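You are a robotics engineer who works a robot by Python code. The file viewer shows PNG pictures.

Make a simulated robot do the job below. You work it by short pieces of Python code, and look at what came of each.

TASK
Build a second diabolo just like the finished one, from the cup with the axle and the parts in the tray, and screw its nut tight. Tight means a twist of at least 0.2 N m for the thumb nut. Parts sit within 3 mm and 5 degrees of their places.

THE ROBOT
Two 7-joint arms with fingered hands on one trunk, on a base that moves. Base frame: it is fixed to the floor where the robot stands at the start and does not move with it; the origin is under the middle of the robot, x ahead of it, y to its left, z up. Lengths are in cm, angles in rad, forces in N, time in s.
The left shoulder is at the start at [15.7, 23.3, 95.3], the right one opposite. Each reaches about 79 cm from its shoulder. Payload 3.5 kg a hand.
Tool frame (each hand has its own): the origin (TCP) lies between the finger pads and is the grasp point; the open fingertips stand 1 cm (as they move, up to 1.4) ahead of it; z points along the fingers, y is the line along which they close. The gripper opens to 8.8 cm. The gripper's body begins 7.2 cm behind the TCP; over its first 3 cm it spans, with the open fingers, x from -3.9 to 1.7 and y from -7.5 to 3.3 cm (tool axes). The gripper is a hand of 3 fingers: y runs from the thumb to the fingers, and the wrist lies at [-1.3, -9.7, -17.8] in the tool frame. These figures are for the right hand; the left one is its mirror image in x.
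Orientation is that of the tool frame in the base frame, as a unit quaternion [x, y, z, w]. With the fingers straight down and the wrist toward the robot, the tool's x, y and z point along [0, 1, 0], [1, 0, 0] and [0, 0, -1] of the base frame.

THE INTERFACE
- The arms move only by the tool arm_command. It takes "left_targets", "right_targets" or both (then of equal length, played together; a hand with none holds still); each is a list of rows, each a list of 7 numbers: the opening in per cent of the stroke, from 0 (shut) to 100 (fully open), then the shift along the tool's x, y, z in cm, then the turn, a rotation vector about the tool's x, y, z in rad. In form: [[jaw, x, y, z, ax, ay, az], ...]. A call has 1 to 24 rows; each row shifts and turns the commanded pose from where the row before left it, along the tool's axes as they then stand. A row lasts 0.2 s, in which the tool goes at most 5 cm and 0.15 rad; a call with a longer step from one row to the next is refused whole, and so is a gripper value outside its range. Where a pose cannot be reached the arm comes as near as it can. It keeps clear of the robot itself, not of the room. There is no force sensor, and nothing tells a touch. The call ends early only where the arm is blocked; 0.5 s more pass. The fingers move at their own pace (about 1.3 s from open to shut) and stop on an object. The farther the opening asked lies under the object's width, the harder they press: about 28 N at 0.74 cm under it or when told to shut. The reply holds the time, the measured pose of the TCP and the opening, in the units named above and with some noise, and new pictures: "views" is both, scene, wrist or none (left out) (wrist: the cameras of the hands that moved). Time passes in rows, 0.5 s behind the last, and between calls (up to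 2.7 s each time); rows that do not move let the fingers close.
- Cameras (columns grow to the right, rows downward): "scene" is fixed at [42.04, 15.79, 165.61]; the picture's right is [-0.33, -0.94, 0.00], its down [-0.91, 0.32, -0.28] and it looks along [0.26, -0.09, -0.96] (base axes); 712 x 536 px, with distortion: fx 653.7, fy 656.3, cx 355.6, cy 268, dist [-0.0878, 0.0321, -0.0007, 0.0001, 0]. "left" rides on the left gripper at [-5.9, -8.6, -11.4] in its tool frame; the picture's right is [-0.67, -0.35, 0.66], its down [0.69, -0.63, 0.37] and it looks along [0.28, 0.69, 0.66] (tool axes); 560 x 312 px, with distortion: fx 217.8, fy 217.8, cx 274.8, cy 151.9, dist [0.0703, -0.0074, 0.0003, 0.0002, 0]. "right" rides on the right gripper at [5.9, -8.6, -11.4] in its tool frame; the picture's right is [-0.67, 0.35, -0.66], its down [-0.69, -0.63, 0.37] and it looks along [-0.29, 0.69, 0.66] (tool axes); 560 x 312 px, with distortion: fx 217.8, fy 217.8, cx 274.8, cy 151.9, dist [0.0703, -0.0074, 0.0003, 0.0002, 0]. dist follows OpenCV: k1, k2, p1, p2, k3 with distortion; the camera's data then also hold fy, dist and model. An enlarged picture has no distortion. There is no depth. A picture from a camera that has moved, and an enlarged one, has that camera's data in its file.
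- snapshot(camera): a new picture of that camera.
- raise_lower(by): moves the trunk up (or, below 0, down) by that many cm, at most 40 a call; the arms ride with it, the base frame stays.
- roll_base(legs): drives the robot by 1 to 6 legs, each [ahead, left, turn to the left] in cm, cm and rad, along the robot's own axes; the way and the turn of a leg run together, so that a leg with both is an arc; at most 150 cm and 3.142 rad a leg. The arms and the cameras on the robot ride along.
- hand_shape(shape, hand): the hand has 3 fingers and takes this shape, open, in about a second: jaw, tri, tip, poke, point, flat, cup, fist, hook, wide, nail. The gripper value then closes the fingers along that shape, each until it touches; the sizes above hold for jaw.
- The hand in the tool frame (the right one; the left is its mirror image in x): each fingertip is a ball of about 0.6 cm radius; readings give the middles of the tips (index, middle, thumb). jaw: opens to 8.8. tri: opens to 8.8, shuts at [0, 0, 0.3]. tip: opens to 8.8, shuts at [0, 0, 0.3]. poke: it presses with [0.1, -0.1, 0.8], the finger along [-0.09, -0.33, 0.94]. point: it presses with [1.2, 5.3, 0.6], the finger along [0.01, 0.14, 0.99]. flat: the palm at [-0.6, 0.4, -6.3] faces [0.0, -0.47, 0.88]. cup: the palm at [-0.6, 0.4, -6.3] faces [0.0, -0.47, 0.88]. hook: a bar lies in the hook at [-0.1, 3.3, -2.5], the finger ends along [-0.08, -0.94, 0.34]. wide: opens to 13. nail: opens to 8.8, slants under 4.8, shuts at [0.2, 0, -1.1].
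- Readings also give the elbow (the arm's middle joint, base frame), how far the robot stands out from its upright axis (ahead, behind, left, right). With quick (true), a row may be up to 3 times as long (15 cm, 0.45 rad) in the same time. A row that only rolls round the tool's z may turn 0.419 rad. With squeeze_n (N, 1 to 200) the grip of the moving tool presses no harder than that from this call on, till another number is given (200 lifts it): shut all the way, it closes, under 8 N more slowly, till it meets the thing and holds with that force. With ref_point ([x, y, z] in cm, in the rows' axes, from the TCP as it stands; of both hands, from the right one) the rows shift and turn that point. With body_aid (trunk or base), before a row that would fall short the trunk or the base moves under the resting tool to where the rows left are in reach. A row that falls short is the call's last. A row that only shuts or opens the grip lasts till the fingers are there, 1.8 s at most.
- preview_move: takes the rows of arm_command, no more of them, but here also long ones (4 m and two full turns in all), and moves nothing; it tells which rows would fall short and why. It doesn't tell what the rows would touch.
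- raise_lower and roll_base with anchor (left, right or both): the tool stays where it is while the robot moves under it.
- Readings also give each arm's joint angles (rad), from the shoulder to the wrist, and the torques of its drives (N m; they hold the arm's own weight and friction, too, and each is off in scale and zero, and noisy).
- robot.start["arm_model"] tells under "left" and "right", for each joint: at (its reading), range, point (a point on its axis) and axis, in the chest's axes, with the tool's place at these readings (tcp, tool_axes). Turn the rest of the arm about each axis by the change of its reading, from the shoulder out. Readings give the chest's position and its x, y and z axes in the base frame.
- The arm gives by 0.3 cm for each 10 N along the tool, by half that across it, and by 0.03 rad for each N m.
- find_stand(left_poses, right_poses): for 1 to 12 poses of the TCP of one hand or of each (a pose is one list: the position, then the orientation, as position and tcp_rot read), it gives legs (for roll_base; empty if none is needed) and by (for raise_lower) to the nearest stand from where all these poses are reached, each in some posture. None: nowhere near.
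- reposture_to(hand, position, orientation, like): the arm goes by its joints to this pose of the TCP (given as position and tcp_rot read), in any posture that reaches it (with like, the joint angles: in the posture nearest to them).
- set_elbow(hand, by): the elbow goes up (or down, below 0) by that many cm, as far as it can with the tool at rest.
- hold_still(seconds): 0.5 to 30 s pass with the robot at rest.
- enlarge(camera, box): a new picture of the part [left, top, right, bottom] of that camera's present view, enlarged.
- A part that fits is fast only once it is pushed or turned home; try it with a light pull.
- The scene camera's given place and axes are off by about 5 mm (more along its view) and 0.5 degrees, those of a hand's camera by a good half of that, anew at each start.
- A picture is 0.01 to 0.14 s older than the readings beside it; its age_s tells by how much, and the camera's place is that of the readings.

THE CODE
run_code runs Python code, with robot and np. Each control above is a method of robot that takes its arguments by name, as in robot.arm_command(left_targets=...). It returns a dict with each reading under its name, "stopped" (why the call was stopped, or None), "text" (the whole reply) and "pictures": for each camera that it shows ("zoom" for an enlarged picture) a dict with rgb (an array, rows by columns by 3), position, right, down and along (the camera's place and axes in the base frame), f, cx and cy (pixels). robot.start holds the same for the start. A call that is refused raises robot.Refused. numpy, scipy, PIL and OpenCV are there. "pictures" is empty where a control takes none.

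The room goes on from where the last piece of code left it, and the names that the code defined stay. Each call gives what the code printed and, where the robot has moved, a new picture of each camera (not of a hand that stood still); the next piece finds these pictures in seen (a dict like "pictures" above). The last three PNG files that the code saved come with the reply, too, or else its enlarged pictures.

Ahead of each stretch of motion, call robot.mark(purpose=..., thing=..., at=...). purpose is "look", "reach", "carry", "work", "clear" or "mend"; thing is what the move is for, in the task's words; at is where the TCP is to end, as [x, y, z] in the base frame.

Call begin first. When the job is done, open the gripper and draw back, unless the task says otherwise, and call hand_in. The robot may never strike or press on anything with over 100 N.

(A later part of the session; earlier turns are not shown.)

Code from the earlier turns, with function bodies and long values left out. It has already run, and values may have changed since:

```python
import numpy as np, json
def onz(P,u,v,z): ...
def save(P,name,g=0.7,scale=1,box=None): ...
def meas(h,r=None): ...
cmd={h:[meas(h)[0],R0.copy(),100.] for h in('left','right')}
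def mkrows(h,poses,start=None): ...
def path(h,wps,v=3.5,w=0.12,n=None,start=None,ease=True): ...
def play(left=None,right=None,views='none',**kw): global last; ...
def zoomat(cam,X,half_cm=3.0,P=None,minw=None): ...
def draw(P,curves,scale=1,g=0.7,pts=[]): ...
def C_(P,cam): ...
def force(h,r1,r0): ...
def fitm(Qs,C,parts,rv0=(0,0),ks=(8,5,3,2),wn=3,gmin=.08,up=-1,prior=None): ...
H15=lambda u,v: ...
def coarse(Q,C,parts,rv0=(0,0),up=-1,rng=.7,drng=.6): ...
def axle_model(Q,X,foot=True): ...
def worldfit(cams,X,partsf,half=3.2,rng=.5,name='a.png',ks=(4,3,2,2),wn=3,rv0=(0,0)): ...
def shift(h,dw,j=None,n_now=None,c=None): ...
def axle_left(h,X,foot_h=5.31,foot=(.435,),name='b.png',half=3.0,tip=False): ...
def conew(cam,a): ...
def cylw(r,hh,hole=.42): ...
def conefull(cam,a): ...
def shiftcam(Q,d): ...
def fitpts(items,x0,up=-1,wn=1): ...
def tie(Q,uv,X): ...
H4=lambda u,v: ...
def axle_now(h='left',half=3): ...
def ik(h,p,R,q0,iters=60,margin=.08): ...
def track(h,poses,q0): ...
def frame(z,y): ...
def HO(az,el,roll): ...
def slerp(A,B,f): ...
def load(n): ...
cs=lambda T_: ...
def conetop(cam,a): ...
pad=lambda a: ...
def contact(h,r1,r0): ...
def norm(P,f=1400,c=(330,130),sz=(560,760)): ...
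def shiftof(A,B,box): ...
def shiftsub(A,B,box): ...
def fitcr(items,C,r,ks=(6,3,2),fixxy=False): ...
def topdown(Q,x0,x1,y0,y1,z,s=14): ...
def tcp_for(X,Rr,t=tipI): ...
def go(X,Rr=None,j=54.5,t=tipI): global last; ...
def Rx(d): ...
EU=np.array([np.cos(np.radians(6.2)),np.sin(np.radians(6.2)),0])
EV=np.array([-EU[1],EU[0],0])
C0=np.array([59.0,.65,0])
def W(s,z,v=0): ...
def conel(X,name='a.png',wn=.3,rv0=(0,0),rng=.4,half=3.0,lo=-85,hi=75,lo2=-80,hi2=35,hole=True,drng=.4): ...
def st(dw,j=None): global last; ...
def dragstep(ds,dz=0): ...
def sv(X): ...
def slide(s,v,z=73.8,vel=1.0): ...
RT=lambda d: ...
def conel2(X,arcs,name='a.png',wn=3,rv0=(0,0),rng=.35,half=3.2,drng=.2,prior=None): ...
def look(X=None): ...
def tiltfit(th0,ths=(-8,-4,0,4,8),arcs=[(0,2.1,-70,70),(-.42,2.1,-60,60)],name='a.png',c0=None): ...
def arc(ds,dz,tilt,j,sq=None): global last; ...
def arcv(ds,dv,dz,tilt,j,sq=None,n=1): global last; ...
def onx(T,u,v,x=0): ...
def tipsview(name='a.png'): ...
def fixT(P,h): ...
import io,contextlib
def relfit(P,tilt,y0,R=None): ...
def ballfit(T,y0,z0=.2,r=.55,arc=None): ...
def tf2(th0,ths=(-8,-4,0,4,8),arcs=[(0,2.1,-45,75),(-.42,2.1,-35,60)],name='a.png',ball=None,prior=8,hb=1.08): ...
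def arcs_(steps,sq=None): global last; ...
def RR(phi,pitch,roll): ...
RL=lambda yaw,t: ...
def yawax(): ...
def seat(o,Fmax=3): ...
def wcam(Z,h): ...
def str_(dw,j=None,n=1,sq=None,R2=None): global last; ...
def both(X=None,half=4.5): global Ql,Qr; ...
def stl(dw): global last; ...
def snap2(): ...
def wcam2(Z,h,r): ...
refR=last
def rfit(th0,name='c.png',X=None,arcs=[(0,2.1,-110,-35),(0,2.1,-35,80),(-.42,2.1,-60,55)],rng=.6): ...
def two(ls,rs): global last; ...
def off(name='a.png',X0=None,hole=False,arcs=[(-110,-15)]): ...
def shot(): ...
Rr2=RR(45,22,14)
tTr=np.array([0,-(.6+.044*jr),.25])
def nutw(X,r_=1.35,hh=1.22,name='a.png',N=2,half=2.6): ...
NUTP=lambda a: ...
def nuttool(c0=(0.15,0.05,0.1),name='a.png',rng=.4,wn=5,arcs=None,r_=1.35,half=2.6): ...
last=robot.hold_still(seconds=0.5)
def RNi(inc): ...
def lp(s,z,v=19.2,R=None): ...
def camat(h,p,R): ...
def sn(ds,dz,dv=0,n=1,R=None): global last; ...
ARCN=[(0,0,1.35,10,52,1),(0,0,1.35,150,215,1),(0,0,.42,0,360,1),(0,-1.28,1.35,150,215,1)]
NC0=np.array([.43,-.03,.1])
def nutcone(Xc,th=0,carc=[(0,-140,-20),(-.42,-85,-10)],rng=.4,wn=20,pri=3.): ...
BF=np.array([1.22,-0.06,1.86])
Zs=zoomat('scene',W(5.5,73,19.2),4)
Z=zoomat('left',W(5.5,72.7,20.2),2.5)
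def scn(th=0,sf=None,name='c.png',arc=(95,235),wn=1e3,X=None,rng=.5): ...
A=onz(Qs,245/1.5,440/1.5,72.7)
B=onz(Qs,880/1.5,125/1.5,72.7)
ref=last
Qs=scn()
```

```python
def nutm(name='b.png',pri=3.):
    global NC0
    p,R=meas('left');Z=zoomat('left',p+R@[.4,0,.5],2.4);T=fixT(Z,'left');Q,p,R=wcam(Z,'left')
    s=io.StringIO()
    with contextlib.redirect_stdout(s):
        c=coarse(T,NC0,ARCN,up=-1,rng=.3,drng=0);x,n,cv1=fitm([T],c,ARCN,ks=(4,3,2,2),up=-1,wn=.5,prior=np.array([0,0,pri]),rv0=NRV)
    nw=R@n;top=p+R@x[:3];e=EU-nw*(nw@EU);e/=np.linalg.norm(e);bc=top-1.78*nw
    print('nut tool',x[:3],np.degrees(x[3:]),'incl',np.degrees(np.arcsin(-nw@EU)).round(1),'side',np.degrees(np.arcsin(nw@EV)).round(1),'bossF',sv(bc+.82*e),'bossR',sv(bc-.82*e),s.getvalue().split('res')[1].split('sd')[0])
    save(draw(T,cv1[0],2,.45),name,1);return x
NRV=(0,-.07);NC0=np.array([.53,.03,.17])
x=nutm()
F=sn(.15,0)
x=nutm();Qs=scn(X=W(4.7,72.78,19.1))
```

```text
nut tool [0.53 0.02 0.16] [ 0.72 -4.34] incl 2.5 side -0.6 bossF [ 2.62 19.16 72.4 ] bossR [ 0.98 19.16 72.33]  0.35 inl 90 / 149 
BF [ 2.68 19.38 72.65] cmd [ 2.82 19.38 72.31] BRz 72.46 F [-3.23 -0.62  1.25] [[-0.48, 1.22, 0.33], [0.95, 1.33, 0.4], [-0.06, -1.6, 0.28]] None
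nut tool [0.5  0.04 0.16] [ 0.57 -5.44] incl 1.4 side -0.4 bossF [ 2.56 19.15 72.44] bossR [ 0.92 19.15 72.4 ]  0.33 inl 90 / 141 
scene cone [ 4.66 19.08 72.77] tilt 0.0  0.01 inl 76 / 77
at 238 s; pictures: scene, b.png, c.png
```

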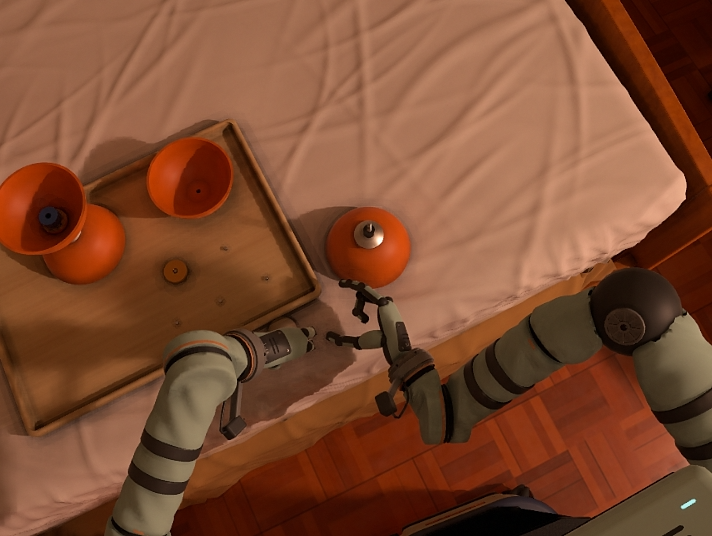

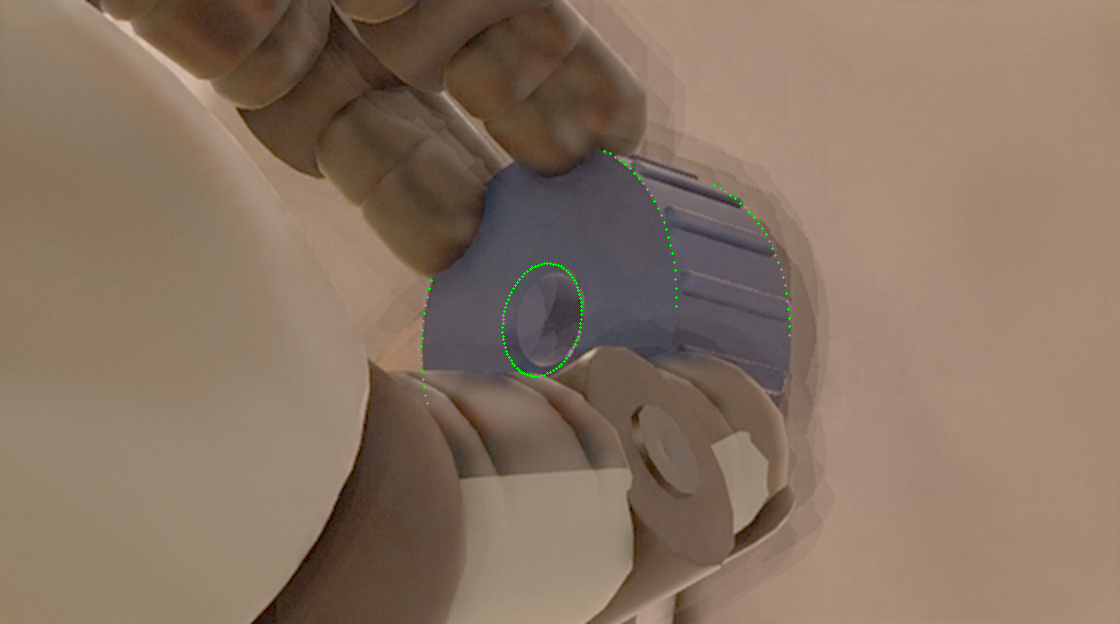

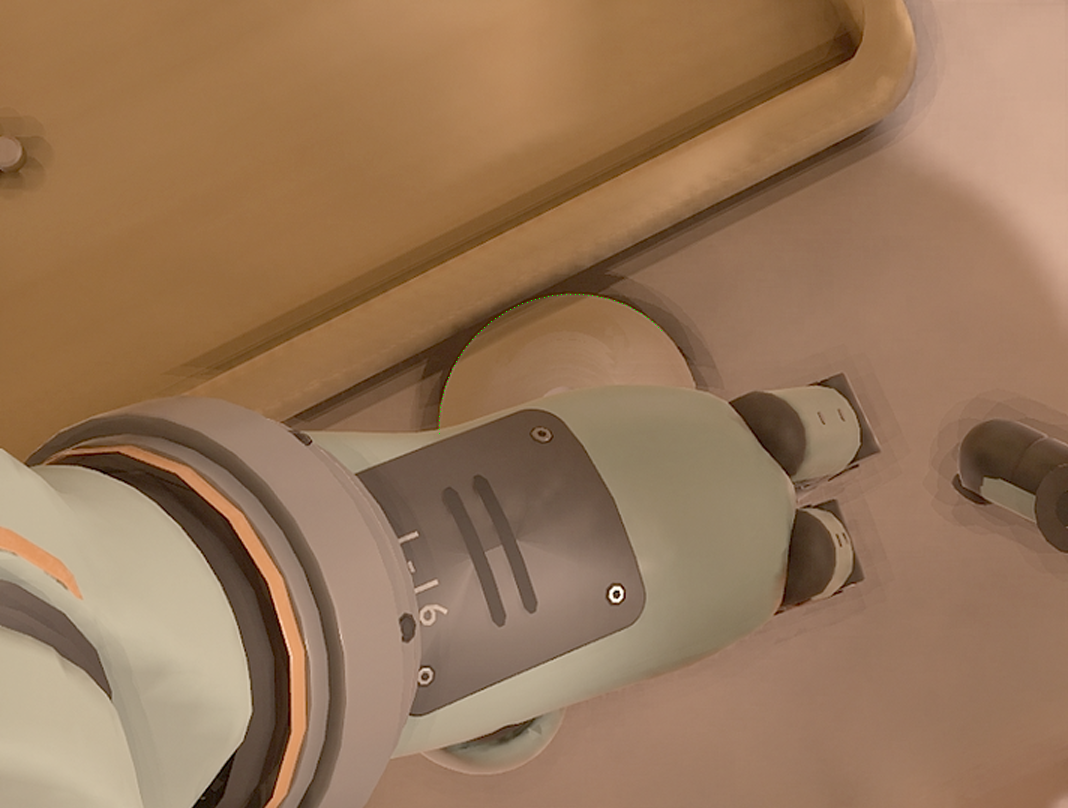

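```python
def tiltl(th,name='a.png',sf=6.62,rng=.4):
    best=None;Z=zoomat('left',W(4.8,72.9+2*np.sin(np.radians(th)),19.6),3.2);Q,p,R=wcam(Z,'left')
    for t_ in (th-5,th,th+5):
        t=np.radians(max(t_,0));n0=EU*np.sin(t)+np.array([0,0,np.cos(t)]);e=-EU*np.cos(t)+np.array([0,0,np.sin(t)])
        X=W(sf-.42*np.sin(t),72.3,19.15)+2.1*e+.42*n0;rv=np.cross([0,0,1],EU)*t
        parts=[(0,0,2.1,35,125,1),(0,-.42,2.1,75,150,1)];s=io.StringIO()
        with contextlib.redirect_stdout(s):
            c=coarse(Q,X,parts,up=1,rng=rng,drng=0,rv0=rv[:2]);x,n,cv_=fitm([Q],c,parts,ks=(4,3,2,2),up=1,wn=3,rv0=rv[:2],prior=np.array([1.,1,1]))
        inl=int(s.getvalue().split('inl')[1].split('/')[0])
        if best is None or inl>best[0]: best=(inl,x,n,cv_)
    inl,x,n,cv_=best;ec=-(EU-n*(n@EU));ec/=np.linalg.norm(ec)
    print('inl',inl,'cone',sv(x[:3]),'tilt',np.degrees(np.arctan2(n@EU,n[2])).round(1),'side',np.degrees(np.arcsin(n@EV)).round(1),'near edge',sv(x[:3]-.42*n+2.1*ec),'foot',sv(x[:3]-.42*n-2.1*ec))
    save(draw(Q,cv_[0],2,.45),name,1)
F=sn(.03,.5,n=2)
F=sn(.06,.45,n=2)
tiltl(9);x=nutm();Qs=scn(9,sf=6.7)
```

```text
BF [ 2.75 19.44 72.79] cmd [ 2.85 19.38 72.81] BRz 72.6 F [-1.62 -0.5  -1.27] [[-0.49, 1.24, 0.19], [0.95, 1.33, 0.4], [-0.06, -1.6, 0.28]] None
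BF [ 2.73 19.34 73.44] cmd [ 2.91 19.38 73.26] BRz 73.25 F [-1.8  -0.19 -0.3 ] [[-0.44, 1.16, 0.33], [0.94, 1.5, 0.37], [-0.06, -1.6, 0.28]] None
inl 67 cone [ 4.16 19.19 72.72] tilt 9.8 side -4.6 near edge [ 2.02 19.2  72.66] foot [ 6.16 19.25 71.95]
nut tool [0.65 0.03 0.35] [ 4.62 -3.57] incl 3.3 side -4.5 bossF [ 2.91 19.34 73.1 ] bossR [ 1.27 19.34 73.  ]  0.67 inl 55 / 123 
scene cone [ 4.69 19.09 73.12] tilt 9.0  0.0 inl 72 / 74
at 239 s; pictures: scene, left, a.png, b.png, c.png
```

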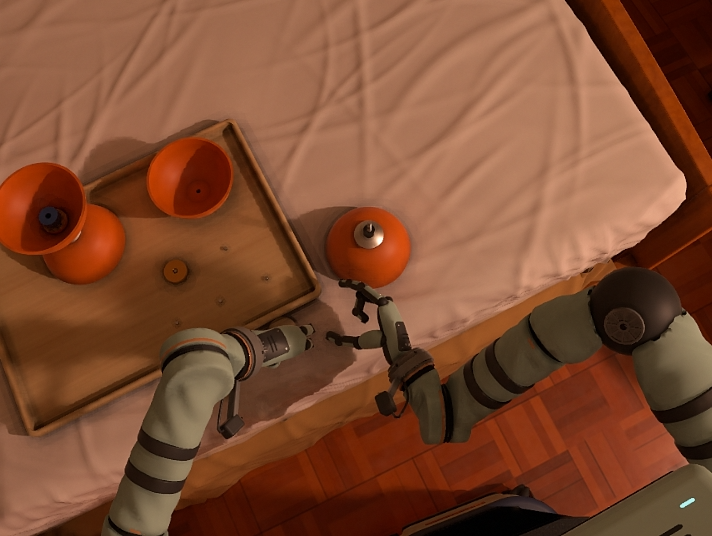

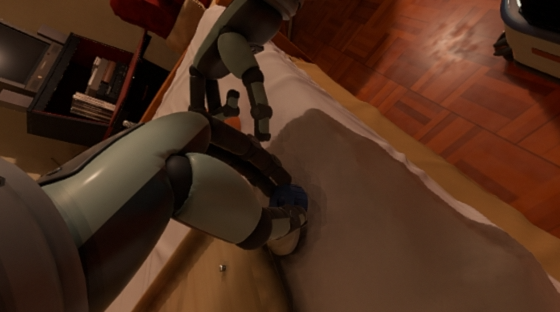

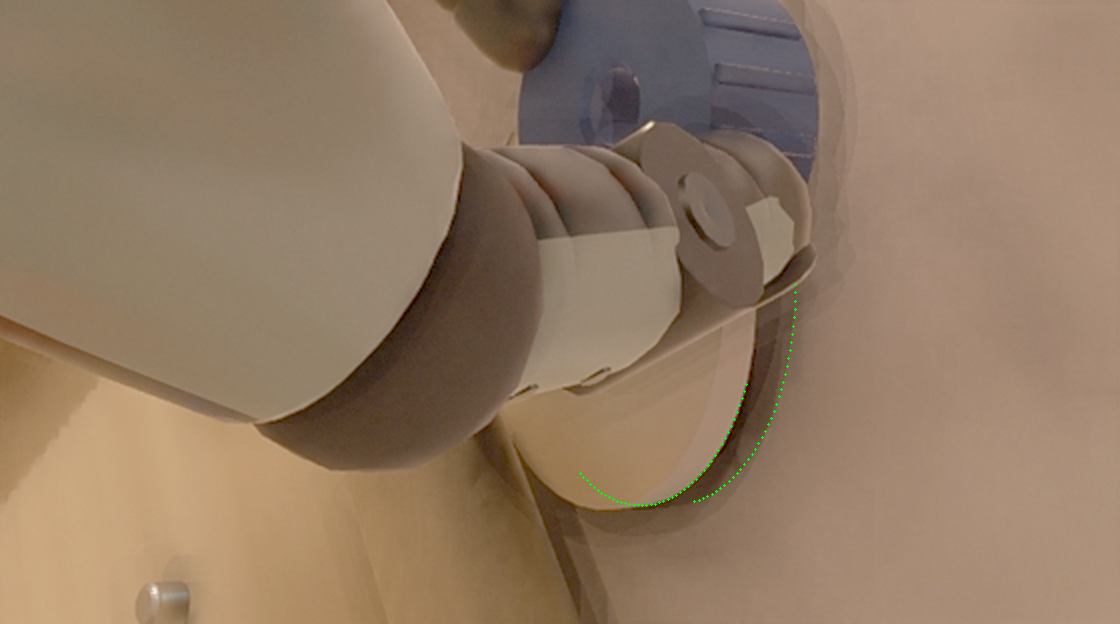

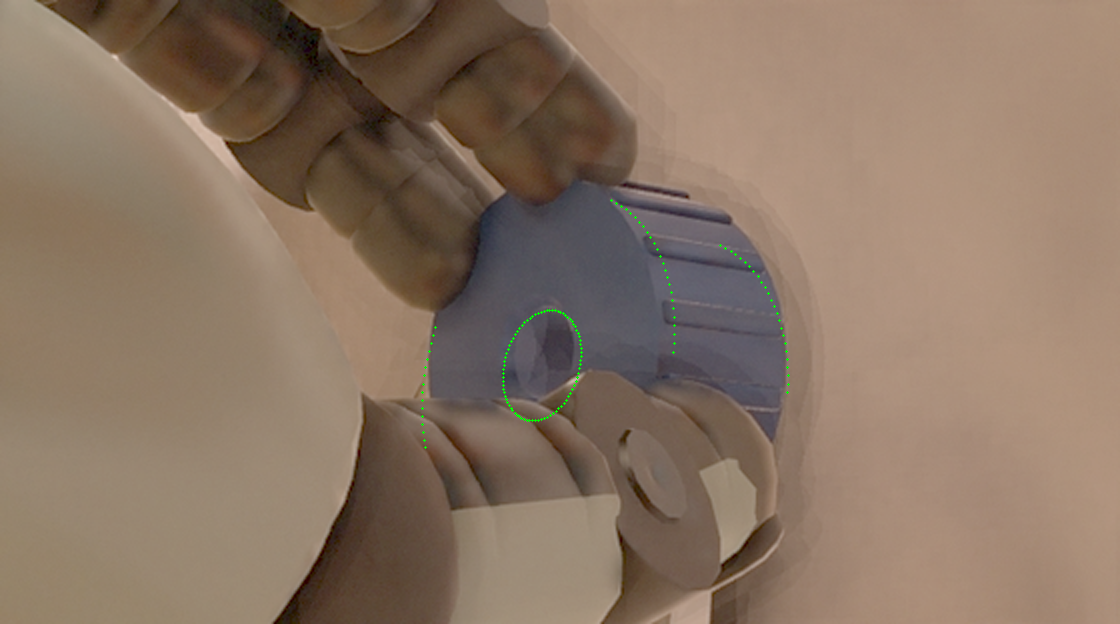

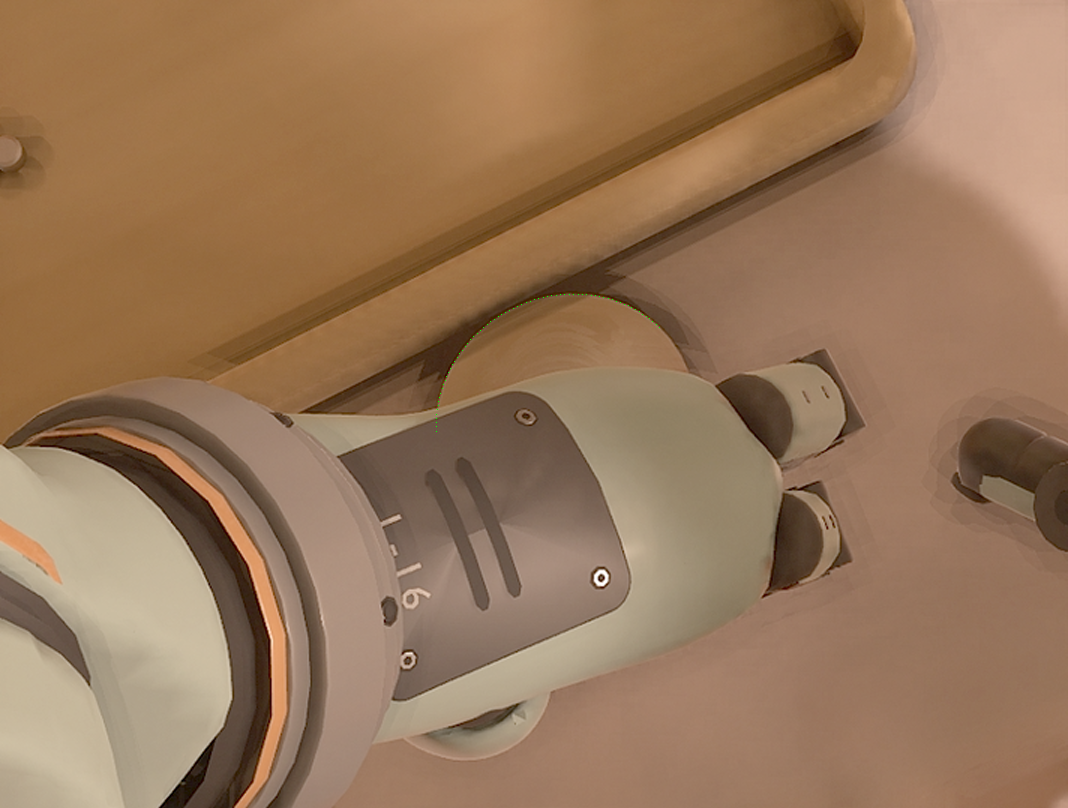

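```python
def nutm(name='b.png',pri=2.):
    global NC0,NRV
    p,R=meas('left');Z=zoomat('left',p+R@[.4,0,.5],2.4);T=fixT(Z,'left');Q,p,R=wcam(Z,'left');best=None
    AR=[(0,0,1.35,25,55,1),(0,0,1.35,150,205,1),(0,0,.42,-20,200,1),(0,-1.28,1.35,135,205,1)]
    for dx in(-.07,0,.07):
      for dy in(-.12,-.06,0,.06):
        s=io.StringIO();rv=(NRV[0]+dx,NRV[1]+dy)
        with contextlib.redirect_stdout(s):
            c=coarse(T,NC0,AR,up=-1,rng=.3,drng=0,rv0=rv);x,n,cv1=fitm([T],c,AR,ks=(4,3,2,2),up=-1,wn=.5,prior=np.array([0,0,pri]),rv0=rv)
        inl=int(s.getvalue().split('inl')[1].split('/')[0])
        if best is None or inl>best[0]: best=(inl,x,n,cv1,s.getvalue())
    inl,x,n,cv1,txt=best
    nw=R@n;top=p+R@x[:3];e=EU-nw*(nw@EU);e/=np.linalg.norm(e);bc=top-1.78*nw
    print('nut tool',x[:3],np.degrees(x[3:]),'incl',np.degrees(np.arcsin(-nw@EU)).round(1),'side',np.degrees(np.arcsin(nw@EV)).round(1),'bossF',sv(bc+.82*e),'bossR',sv(bc-.82*e),txt.split('res')[1].split('sd')[0])
    save(draw(T,cv1[0],2,.45),name,1);NC0=x[:3].copy();NRV=tuple(x[3:]);return x
x=nutm()
Z=zoomat('right',W(2.5,74,19.2),3.5);save(Z,'c.png',.5,2)
```

```text
nut tool [0.54 0.05 0.17] [  2.45 -11.03] incl -4.1 side -2.3 bossF [ 2.55 19.25 73.15] bossR [ 0.92 19.25 73.27]  0.28 inl 87 / 108
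at 239 s; pictures: b.png, c.png
```

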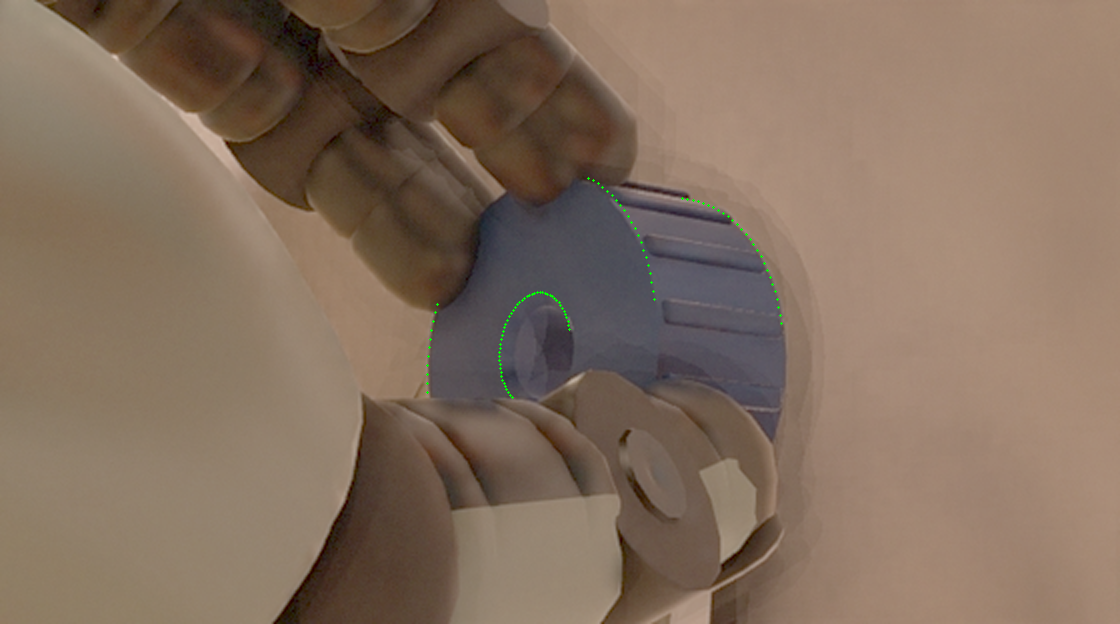

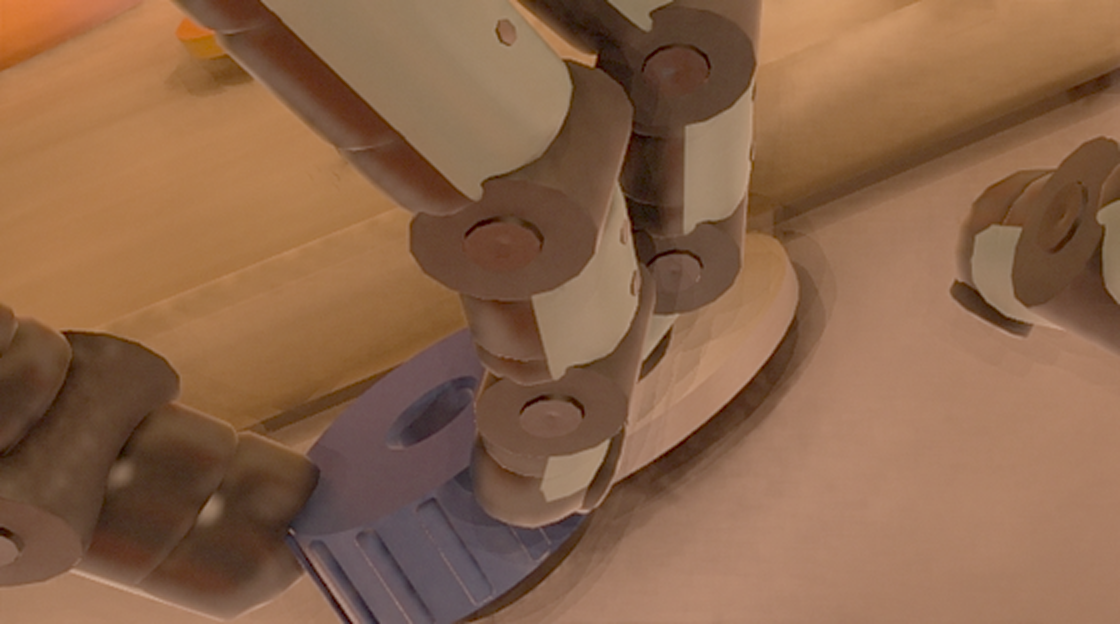

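```python
def arcp(th): 
    t=np.radians(th);return EU*(-.27*np.sin(t)-4.2*np.cos(t))+np.array([0,0,4.2*np.sin(t)+.15*np.cos(t)])
def arc(th0,th1,n,extra=0.):
    c=cmd['left'];out=[]
    for k in range(1,n+1):
        th=th0+(th1-th0)*k/n;t=np.radians(th)
        out.append((c[0]+arcp(th)-arcp(th0)+extra*k/n*(EU*np.cos(t)-np.array([0,0,np.sin(t)])),c[1],c[2]))
    return out
def status():
    p,R=meas('left');F=sv(force('left',last,ref)[0]+C0);pr_,Rq=meas('right')
    print('BF',sv(p+R@BF),'cmd',sv(cmd['left'][0]+cmd['left'][1]@BF),'F',F,last['left_fingertips'],'| right thumb',sv(pr_+Rq@tTr),'FR',sv(force('right',last,refR)[0]+C0))
refR=last
pl=arc(10,26,4,.04)
pr=path('right',[(W(1.2,73.9,15.9)-Rr2@tTr,Rr2,70)],n=4)
print(robot.preview_move(right_targets=mkrows('right',pr+[(W(3.4,73.6,18.9)-Rr2@tTr,Rr2,70)]))['text'][:300])
import contextlib,io
with contextlib.redirect_stdout(io.StringIO()): play(left=pl,right=pr)
status();x=nutm()
Z=zoomat('right',W(3,74,19.2),3.5);save(Z,'c.png',.5,2)
Z=zoomat('left',W(4,74,19.6),3.5);save(Z,'a.png',.5,2)
```

```text
every row is in reach
right fingertips at the last pose, as now bent (base frame): [[66.4, 15.9, 75.4], [60.6, 14.6, 75.5], [60.3, 19.8, 73.8]]
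BF [ 3.32 19.3  74.46] cmd [ 3.23 19.38 74.34] F [-0.25  0.44  0.18] [[-0.34, 1.1, 0.16], [0.94, 1.5, 0.37], [0.04, -1.6, 0.17]] | right thumb [ 1.15 15.8  74.02] FR [-0.95 -0.4   0.16]
nut tool [0.52 0.12 0.12] [ 3.69 -6.11] incl 0.9 side -3.5 bossF [ 3.24 19.21 74.35] bossR [ 1.6  19.21 74.33]  0.27 inl 84 / 113
at 240 s; pictures: scene, right, left, b.png, c.png, a.png
```

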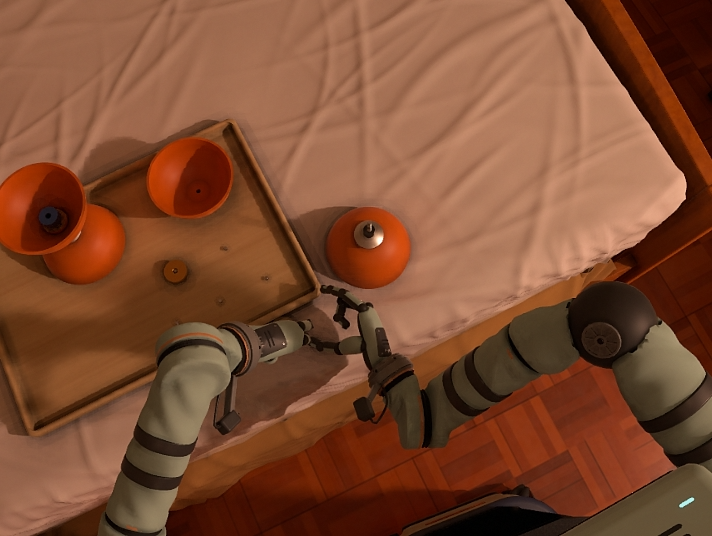

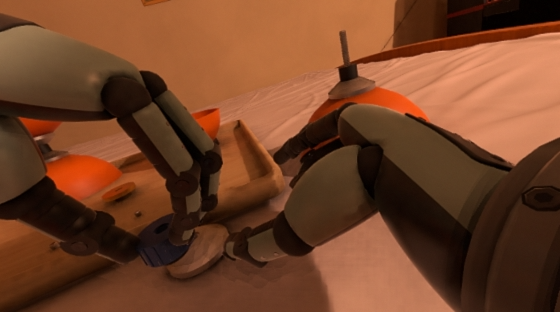

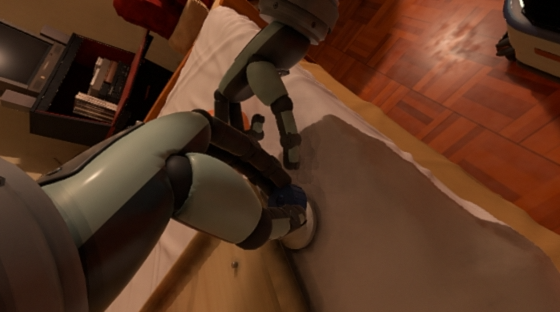

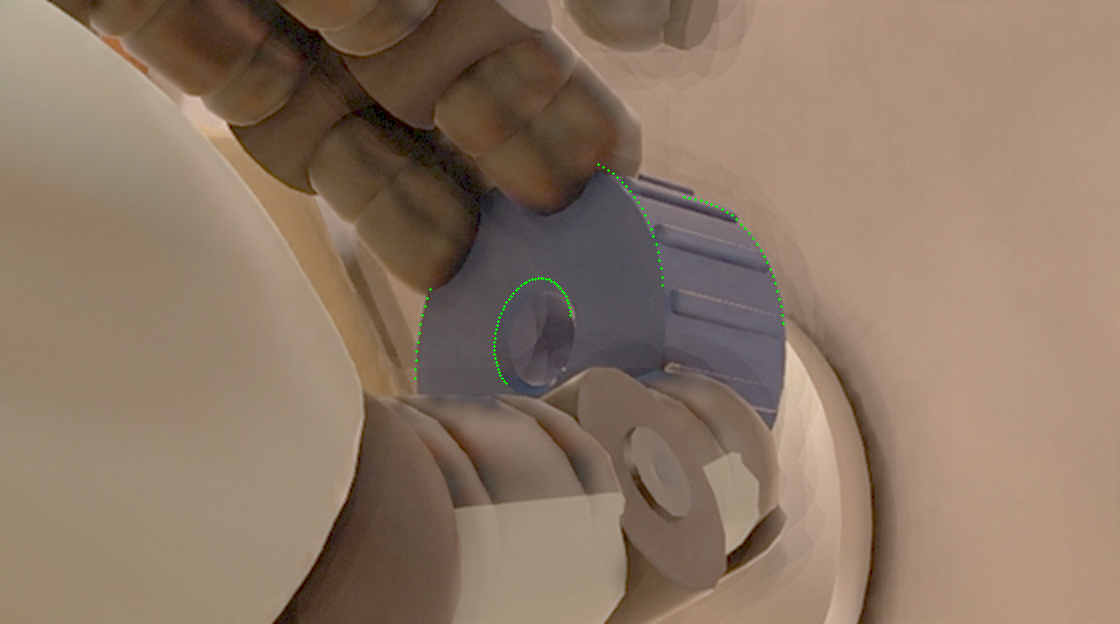

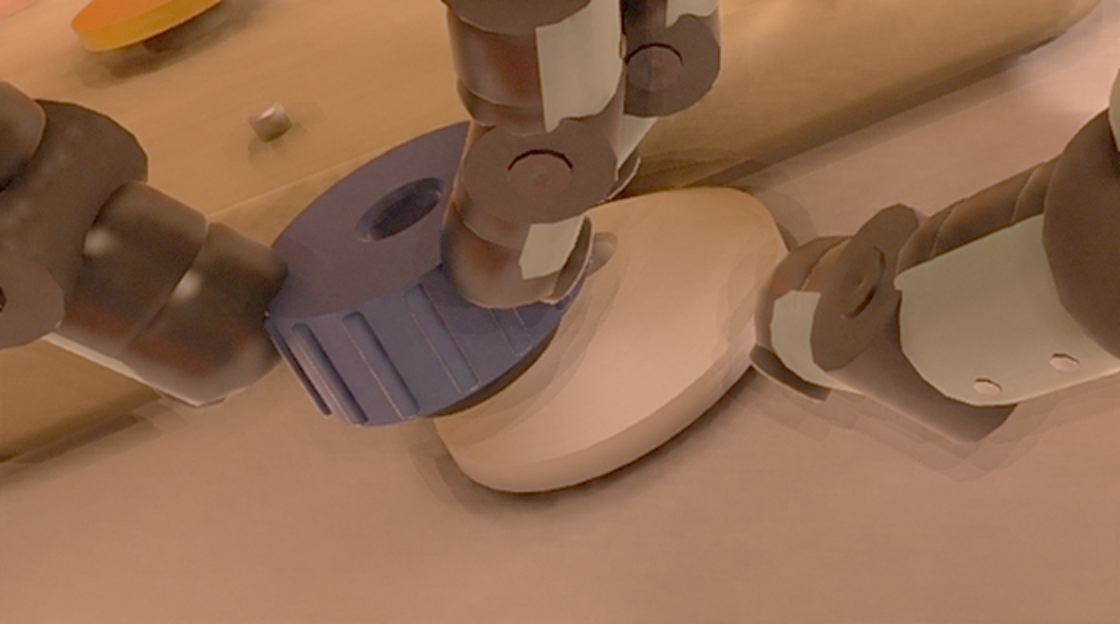

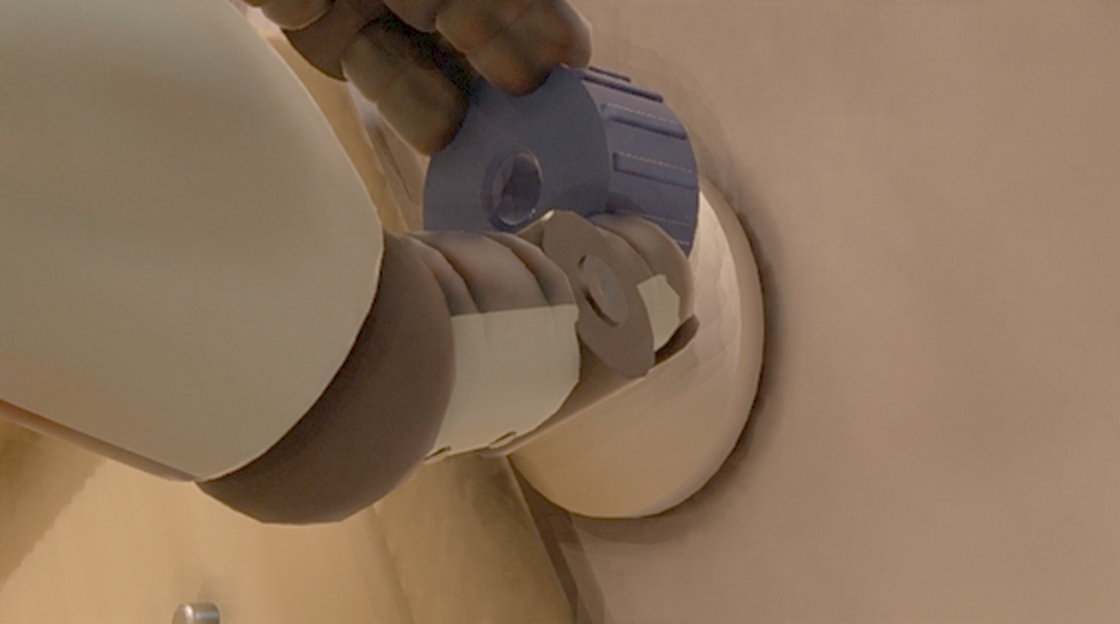

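```python
Zs=zoomat('scene',W(5.5,73,19.2),4);save(Zs,'c.png',.55,1.5);Qs=C_(Zs,'scene')
xc,nc=conel(W(4.6,72.7,19.15),'a.png',wn=30,lo=-100,hi=-20,lo2=-80,hi2=60,rng=.6,hole=False)
Z=zoomat('right',W(4.6,73,19.2),3.2);Q,_,_=wcam(Z,'right');X=W(4.5,72.85,19.2);d=Q['position']-X;a=np.degrees(np.arctan2(d[1],d[0]))
parts=[(0,0,2.1,a-50,a+40,1),(0,-.42,2.1,a-60,a+35,1),(0,0,2.1,a+75,a+150,1)]
c=coarse(Q,X,parts,up=1,rng=.6,drng=.2);x,n,cv_=fitm([Q],c,parts,ks=(4,3,2,2),up=1,wn=30);print('right cam',sv(x[:3]));save(draw(Q,cv_[0],2,.5),'b.png',1)
```

```text
centre [61.17 20.01 73.15] tilt deg about x,y [-14.68  -5.29] res 0.4 inl 75 / 113 sd [0.05 0.03 0.07] [0.58 0.62]
  s,v 4.24298554537295 19.009317726059237 tilt inward-up deg 3.633461636318206
centre [61.19 19.73 72.62] tilt deg about x,y [-0.63  0.17] res 0.24 inl 122 / 132 sd [0.04 0.01 0.03] [0.26 0.14]
right cam [ 4.23 18.73 72.62]
at 240 s; pictures: c.png, a.png, b.png
```

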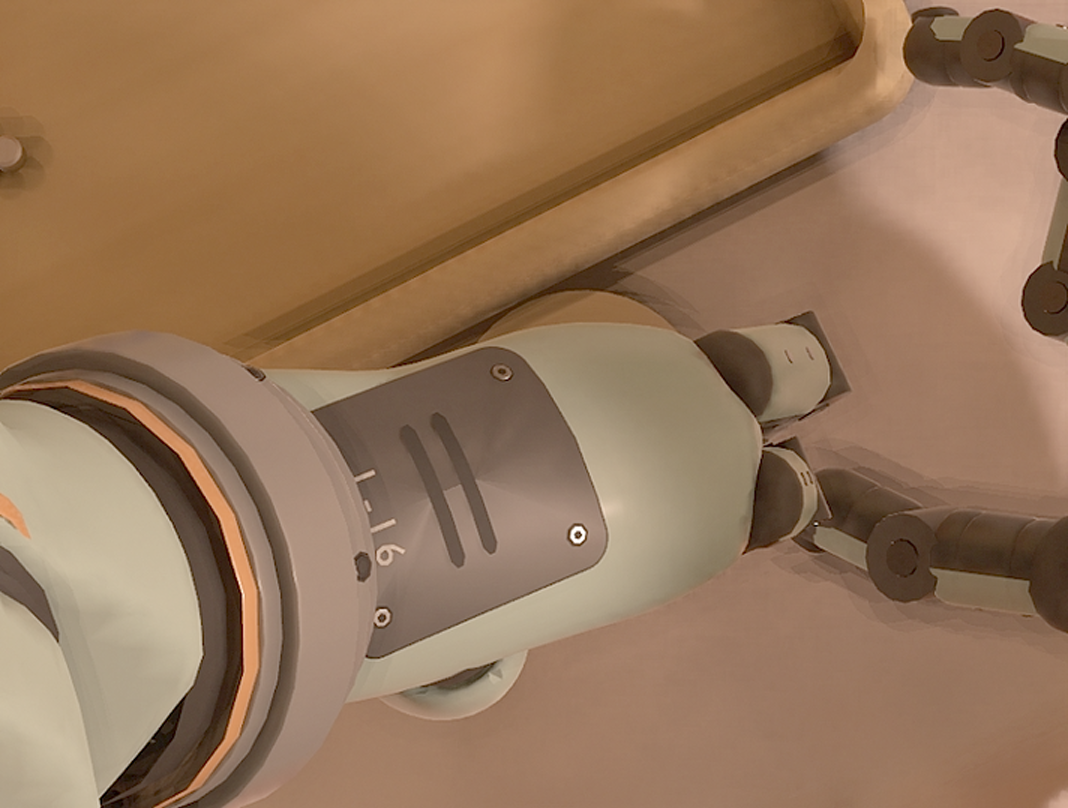

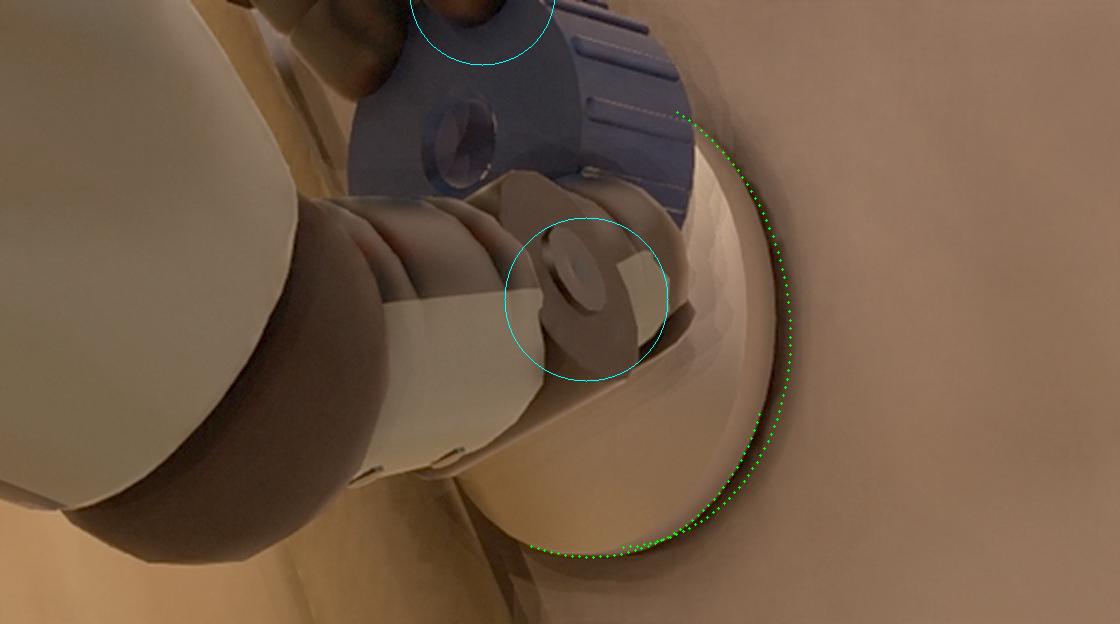

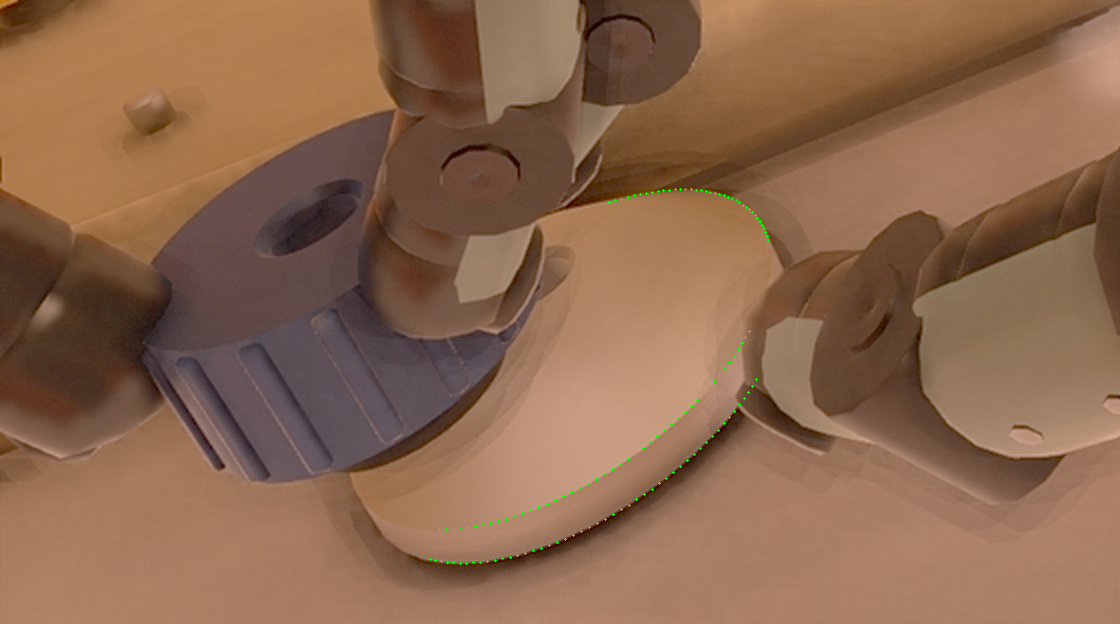

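```python
c=cmd['left']
d1=-EU*1.7-EV*.2
pl=path('left',[(c[0]+d1+[0,0,-.5],c[1],0),(c[0]+d1+[0,0,-1.8],c[1],0)],n=6)
pr=path('right',[(W(.5,74.1,14.2)-Rr2@tTr,Rr2,70)],n=3)
robot.mark(purpose='mend',thing='thumb nut (deeper grip for tipping the cone)',at=pl[-1][0].tolist())
with contextlib.redirect_stdout(io.StringIO()): play(left=pl,right=pr)
ref=last;refR=last
status();x=nutm()
```

```text
BF [ 1.42 19.13 72.76] cmd [ 1.53 19.18 72.54] F [0. 0. 0.] [[-0.55, 1.11, 0.11], [0.89, 1.59, 0.46], [0.08, -1.63, 0.25]] | right thumb [ 0.45 14.2  74.32] FR [0. 0. 0.]
nut tool [0.6  0.18 0.14] [ 3.6  -7.34] incl -0.3 side -3.5 bossF [ 1.43 19.02 72.64] bossR [-0.21 19.01 72.65]  0.26 inl 93 / 115
at 242 s; pictures: scene, right, left, b.png
```

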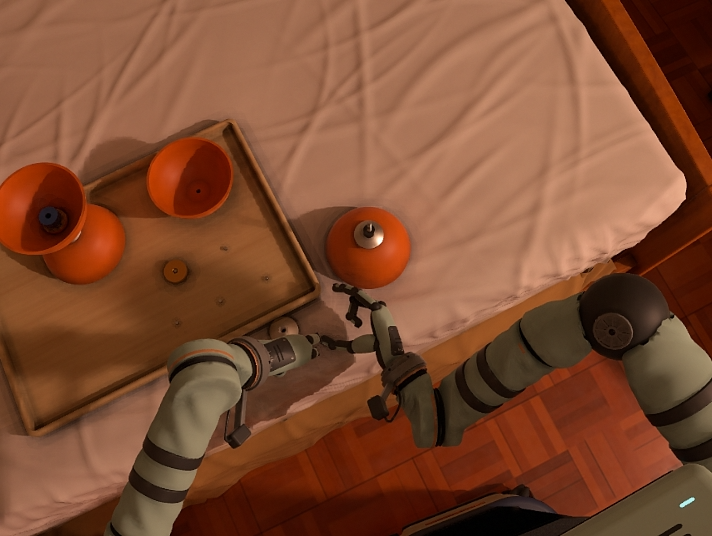

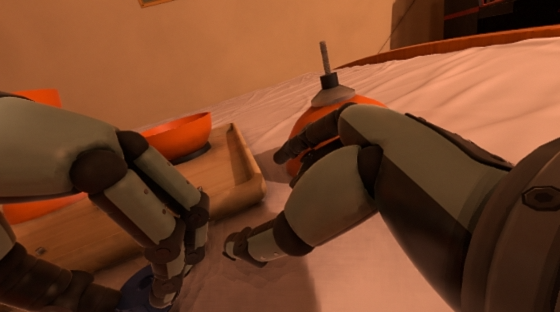

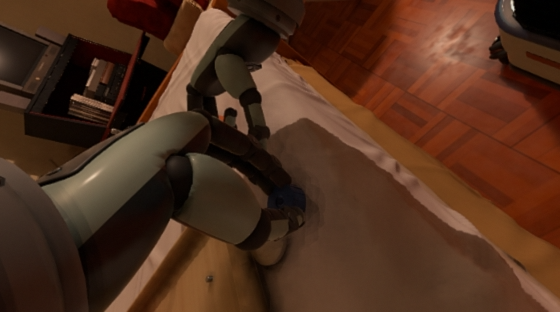

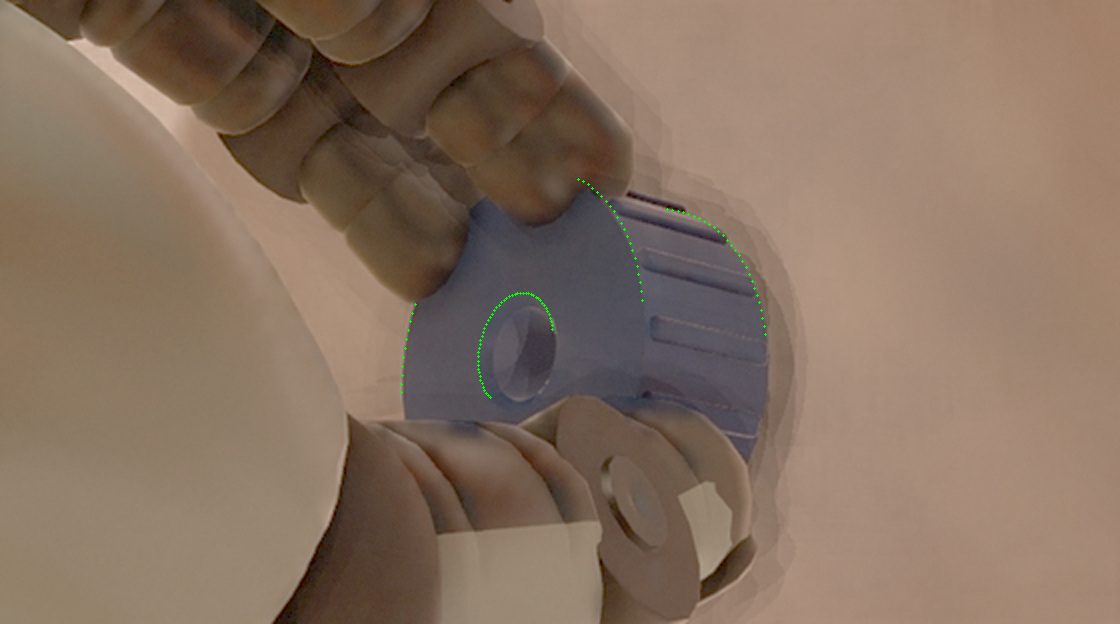

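```python
F=sn(0,-.33,n=2)
c=cmd['left']
with contextlib.redirect_stdout(io.StringIO()): play(left=[(c[0],c[1],42)])
status();NRV=(.04,-.12);NC0=np.array([.55,.1,.1]);x=nutm()
p,R=meas('left');print(sv(p+R@x[:3]))
```

```text
BF [ 1.46 19.22 72.45] cmd [ 1.53 19.18 72.21] BRz 72.26 F [ 0.39 -0.36  0.78] [[-0.55, 1.11, 0.11], [1.01, 1.49, 0.28], [-0.03, -1.6, 0.15]] None
BF [ 1.45 19.23 72.43] cmd [ 1.53 19.18 72.21] F [ 0.14 -0.15 -0.09] [[-0.54, 2.39, 0.31], [0.97, 2.46, 0.37], [-0.01, -2.43, 0.23]] | right thumb [ 0.44 14.21 74.32] FR [ 0.15  0.41 -0.24]
nut tool [0.59 0.11 0.09] [ 1.97 -7.64] incl -0.6 side -1.8 bossF [ 1.35 18.99 72.31] bossR [-0.29 18.99 72.33]  0.27 inl 91 / 112 
[ 0.6  19.06 74.11]
at 244 s; pictures: scene, left, b.png
```

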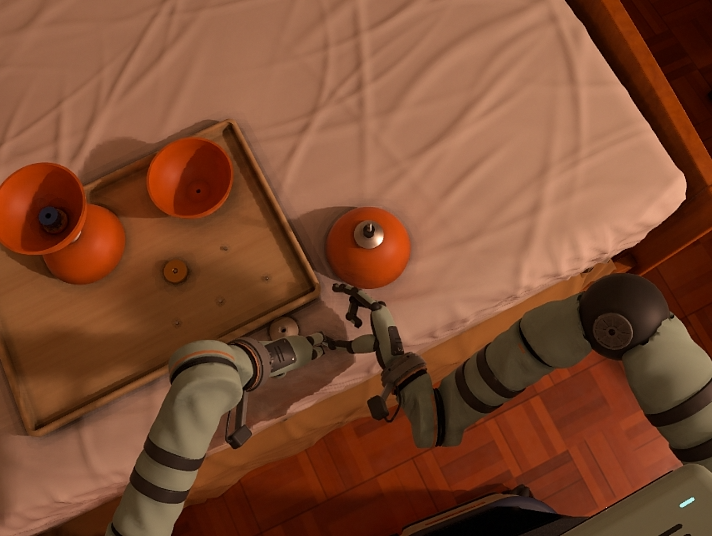

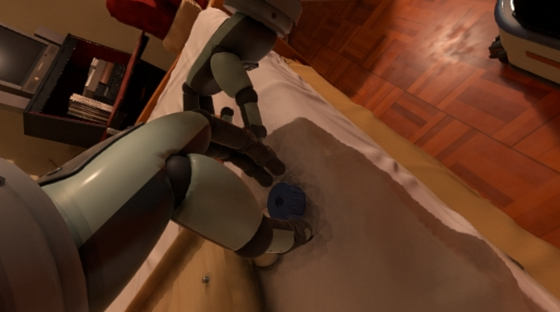

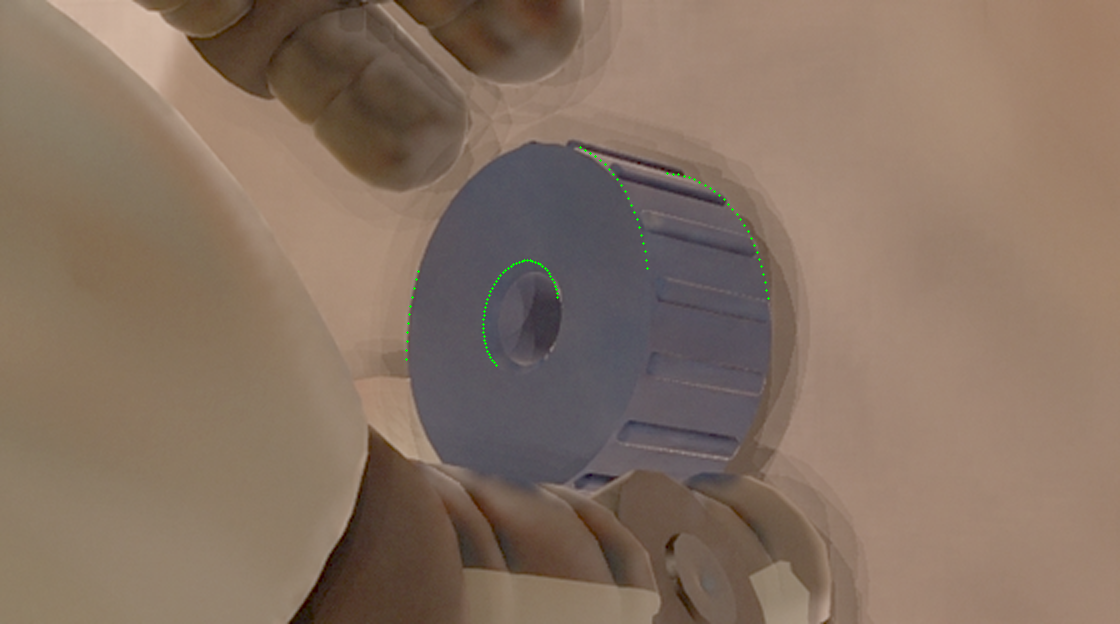

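```python
R0_=RNi(0)
tg=W(.6+.05,73.68,19.06-.04)-R0_@[.15,0,0]
with contextlib.redirect_stdout(io.StringIO()): play(left=path('left',[(tg,R0_,42)],n=3))
status();NRV=(.035,0);NC0=np.array([.15,0,-.25]);x=nutm();print(meas('left')[0])
```

```text
BF [ 1.68 18.83 71.97] cmd [ 1.72 19.08 71.82] F [-0.24  0.05 -0.46] [[-0.54, 2.39, 0.31], [0.97, 2.46, 0.37], [-0.01, -2.43, 0.23]] | right thumb [ 0.44 14.22 74.32] FR [-0.08  0.15 -0.2 ]
nut tool [ 0.07 -0.01 -0.23] [ 3.51 -0.18] incl -0.3 side -3.2 bossF [ 1.37 18.98 72.35] bossR [-0.27 18.98 72.36]  0.28 inl 73 / 104 
[57.43 19.38 73.83]
at 245 s; pictures: scene, left, b.png
```

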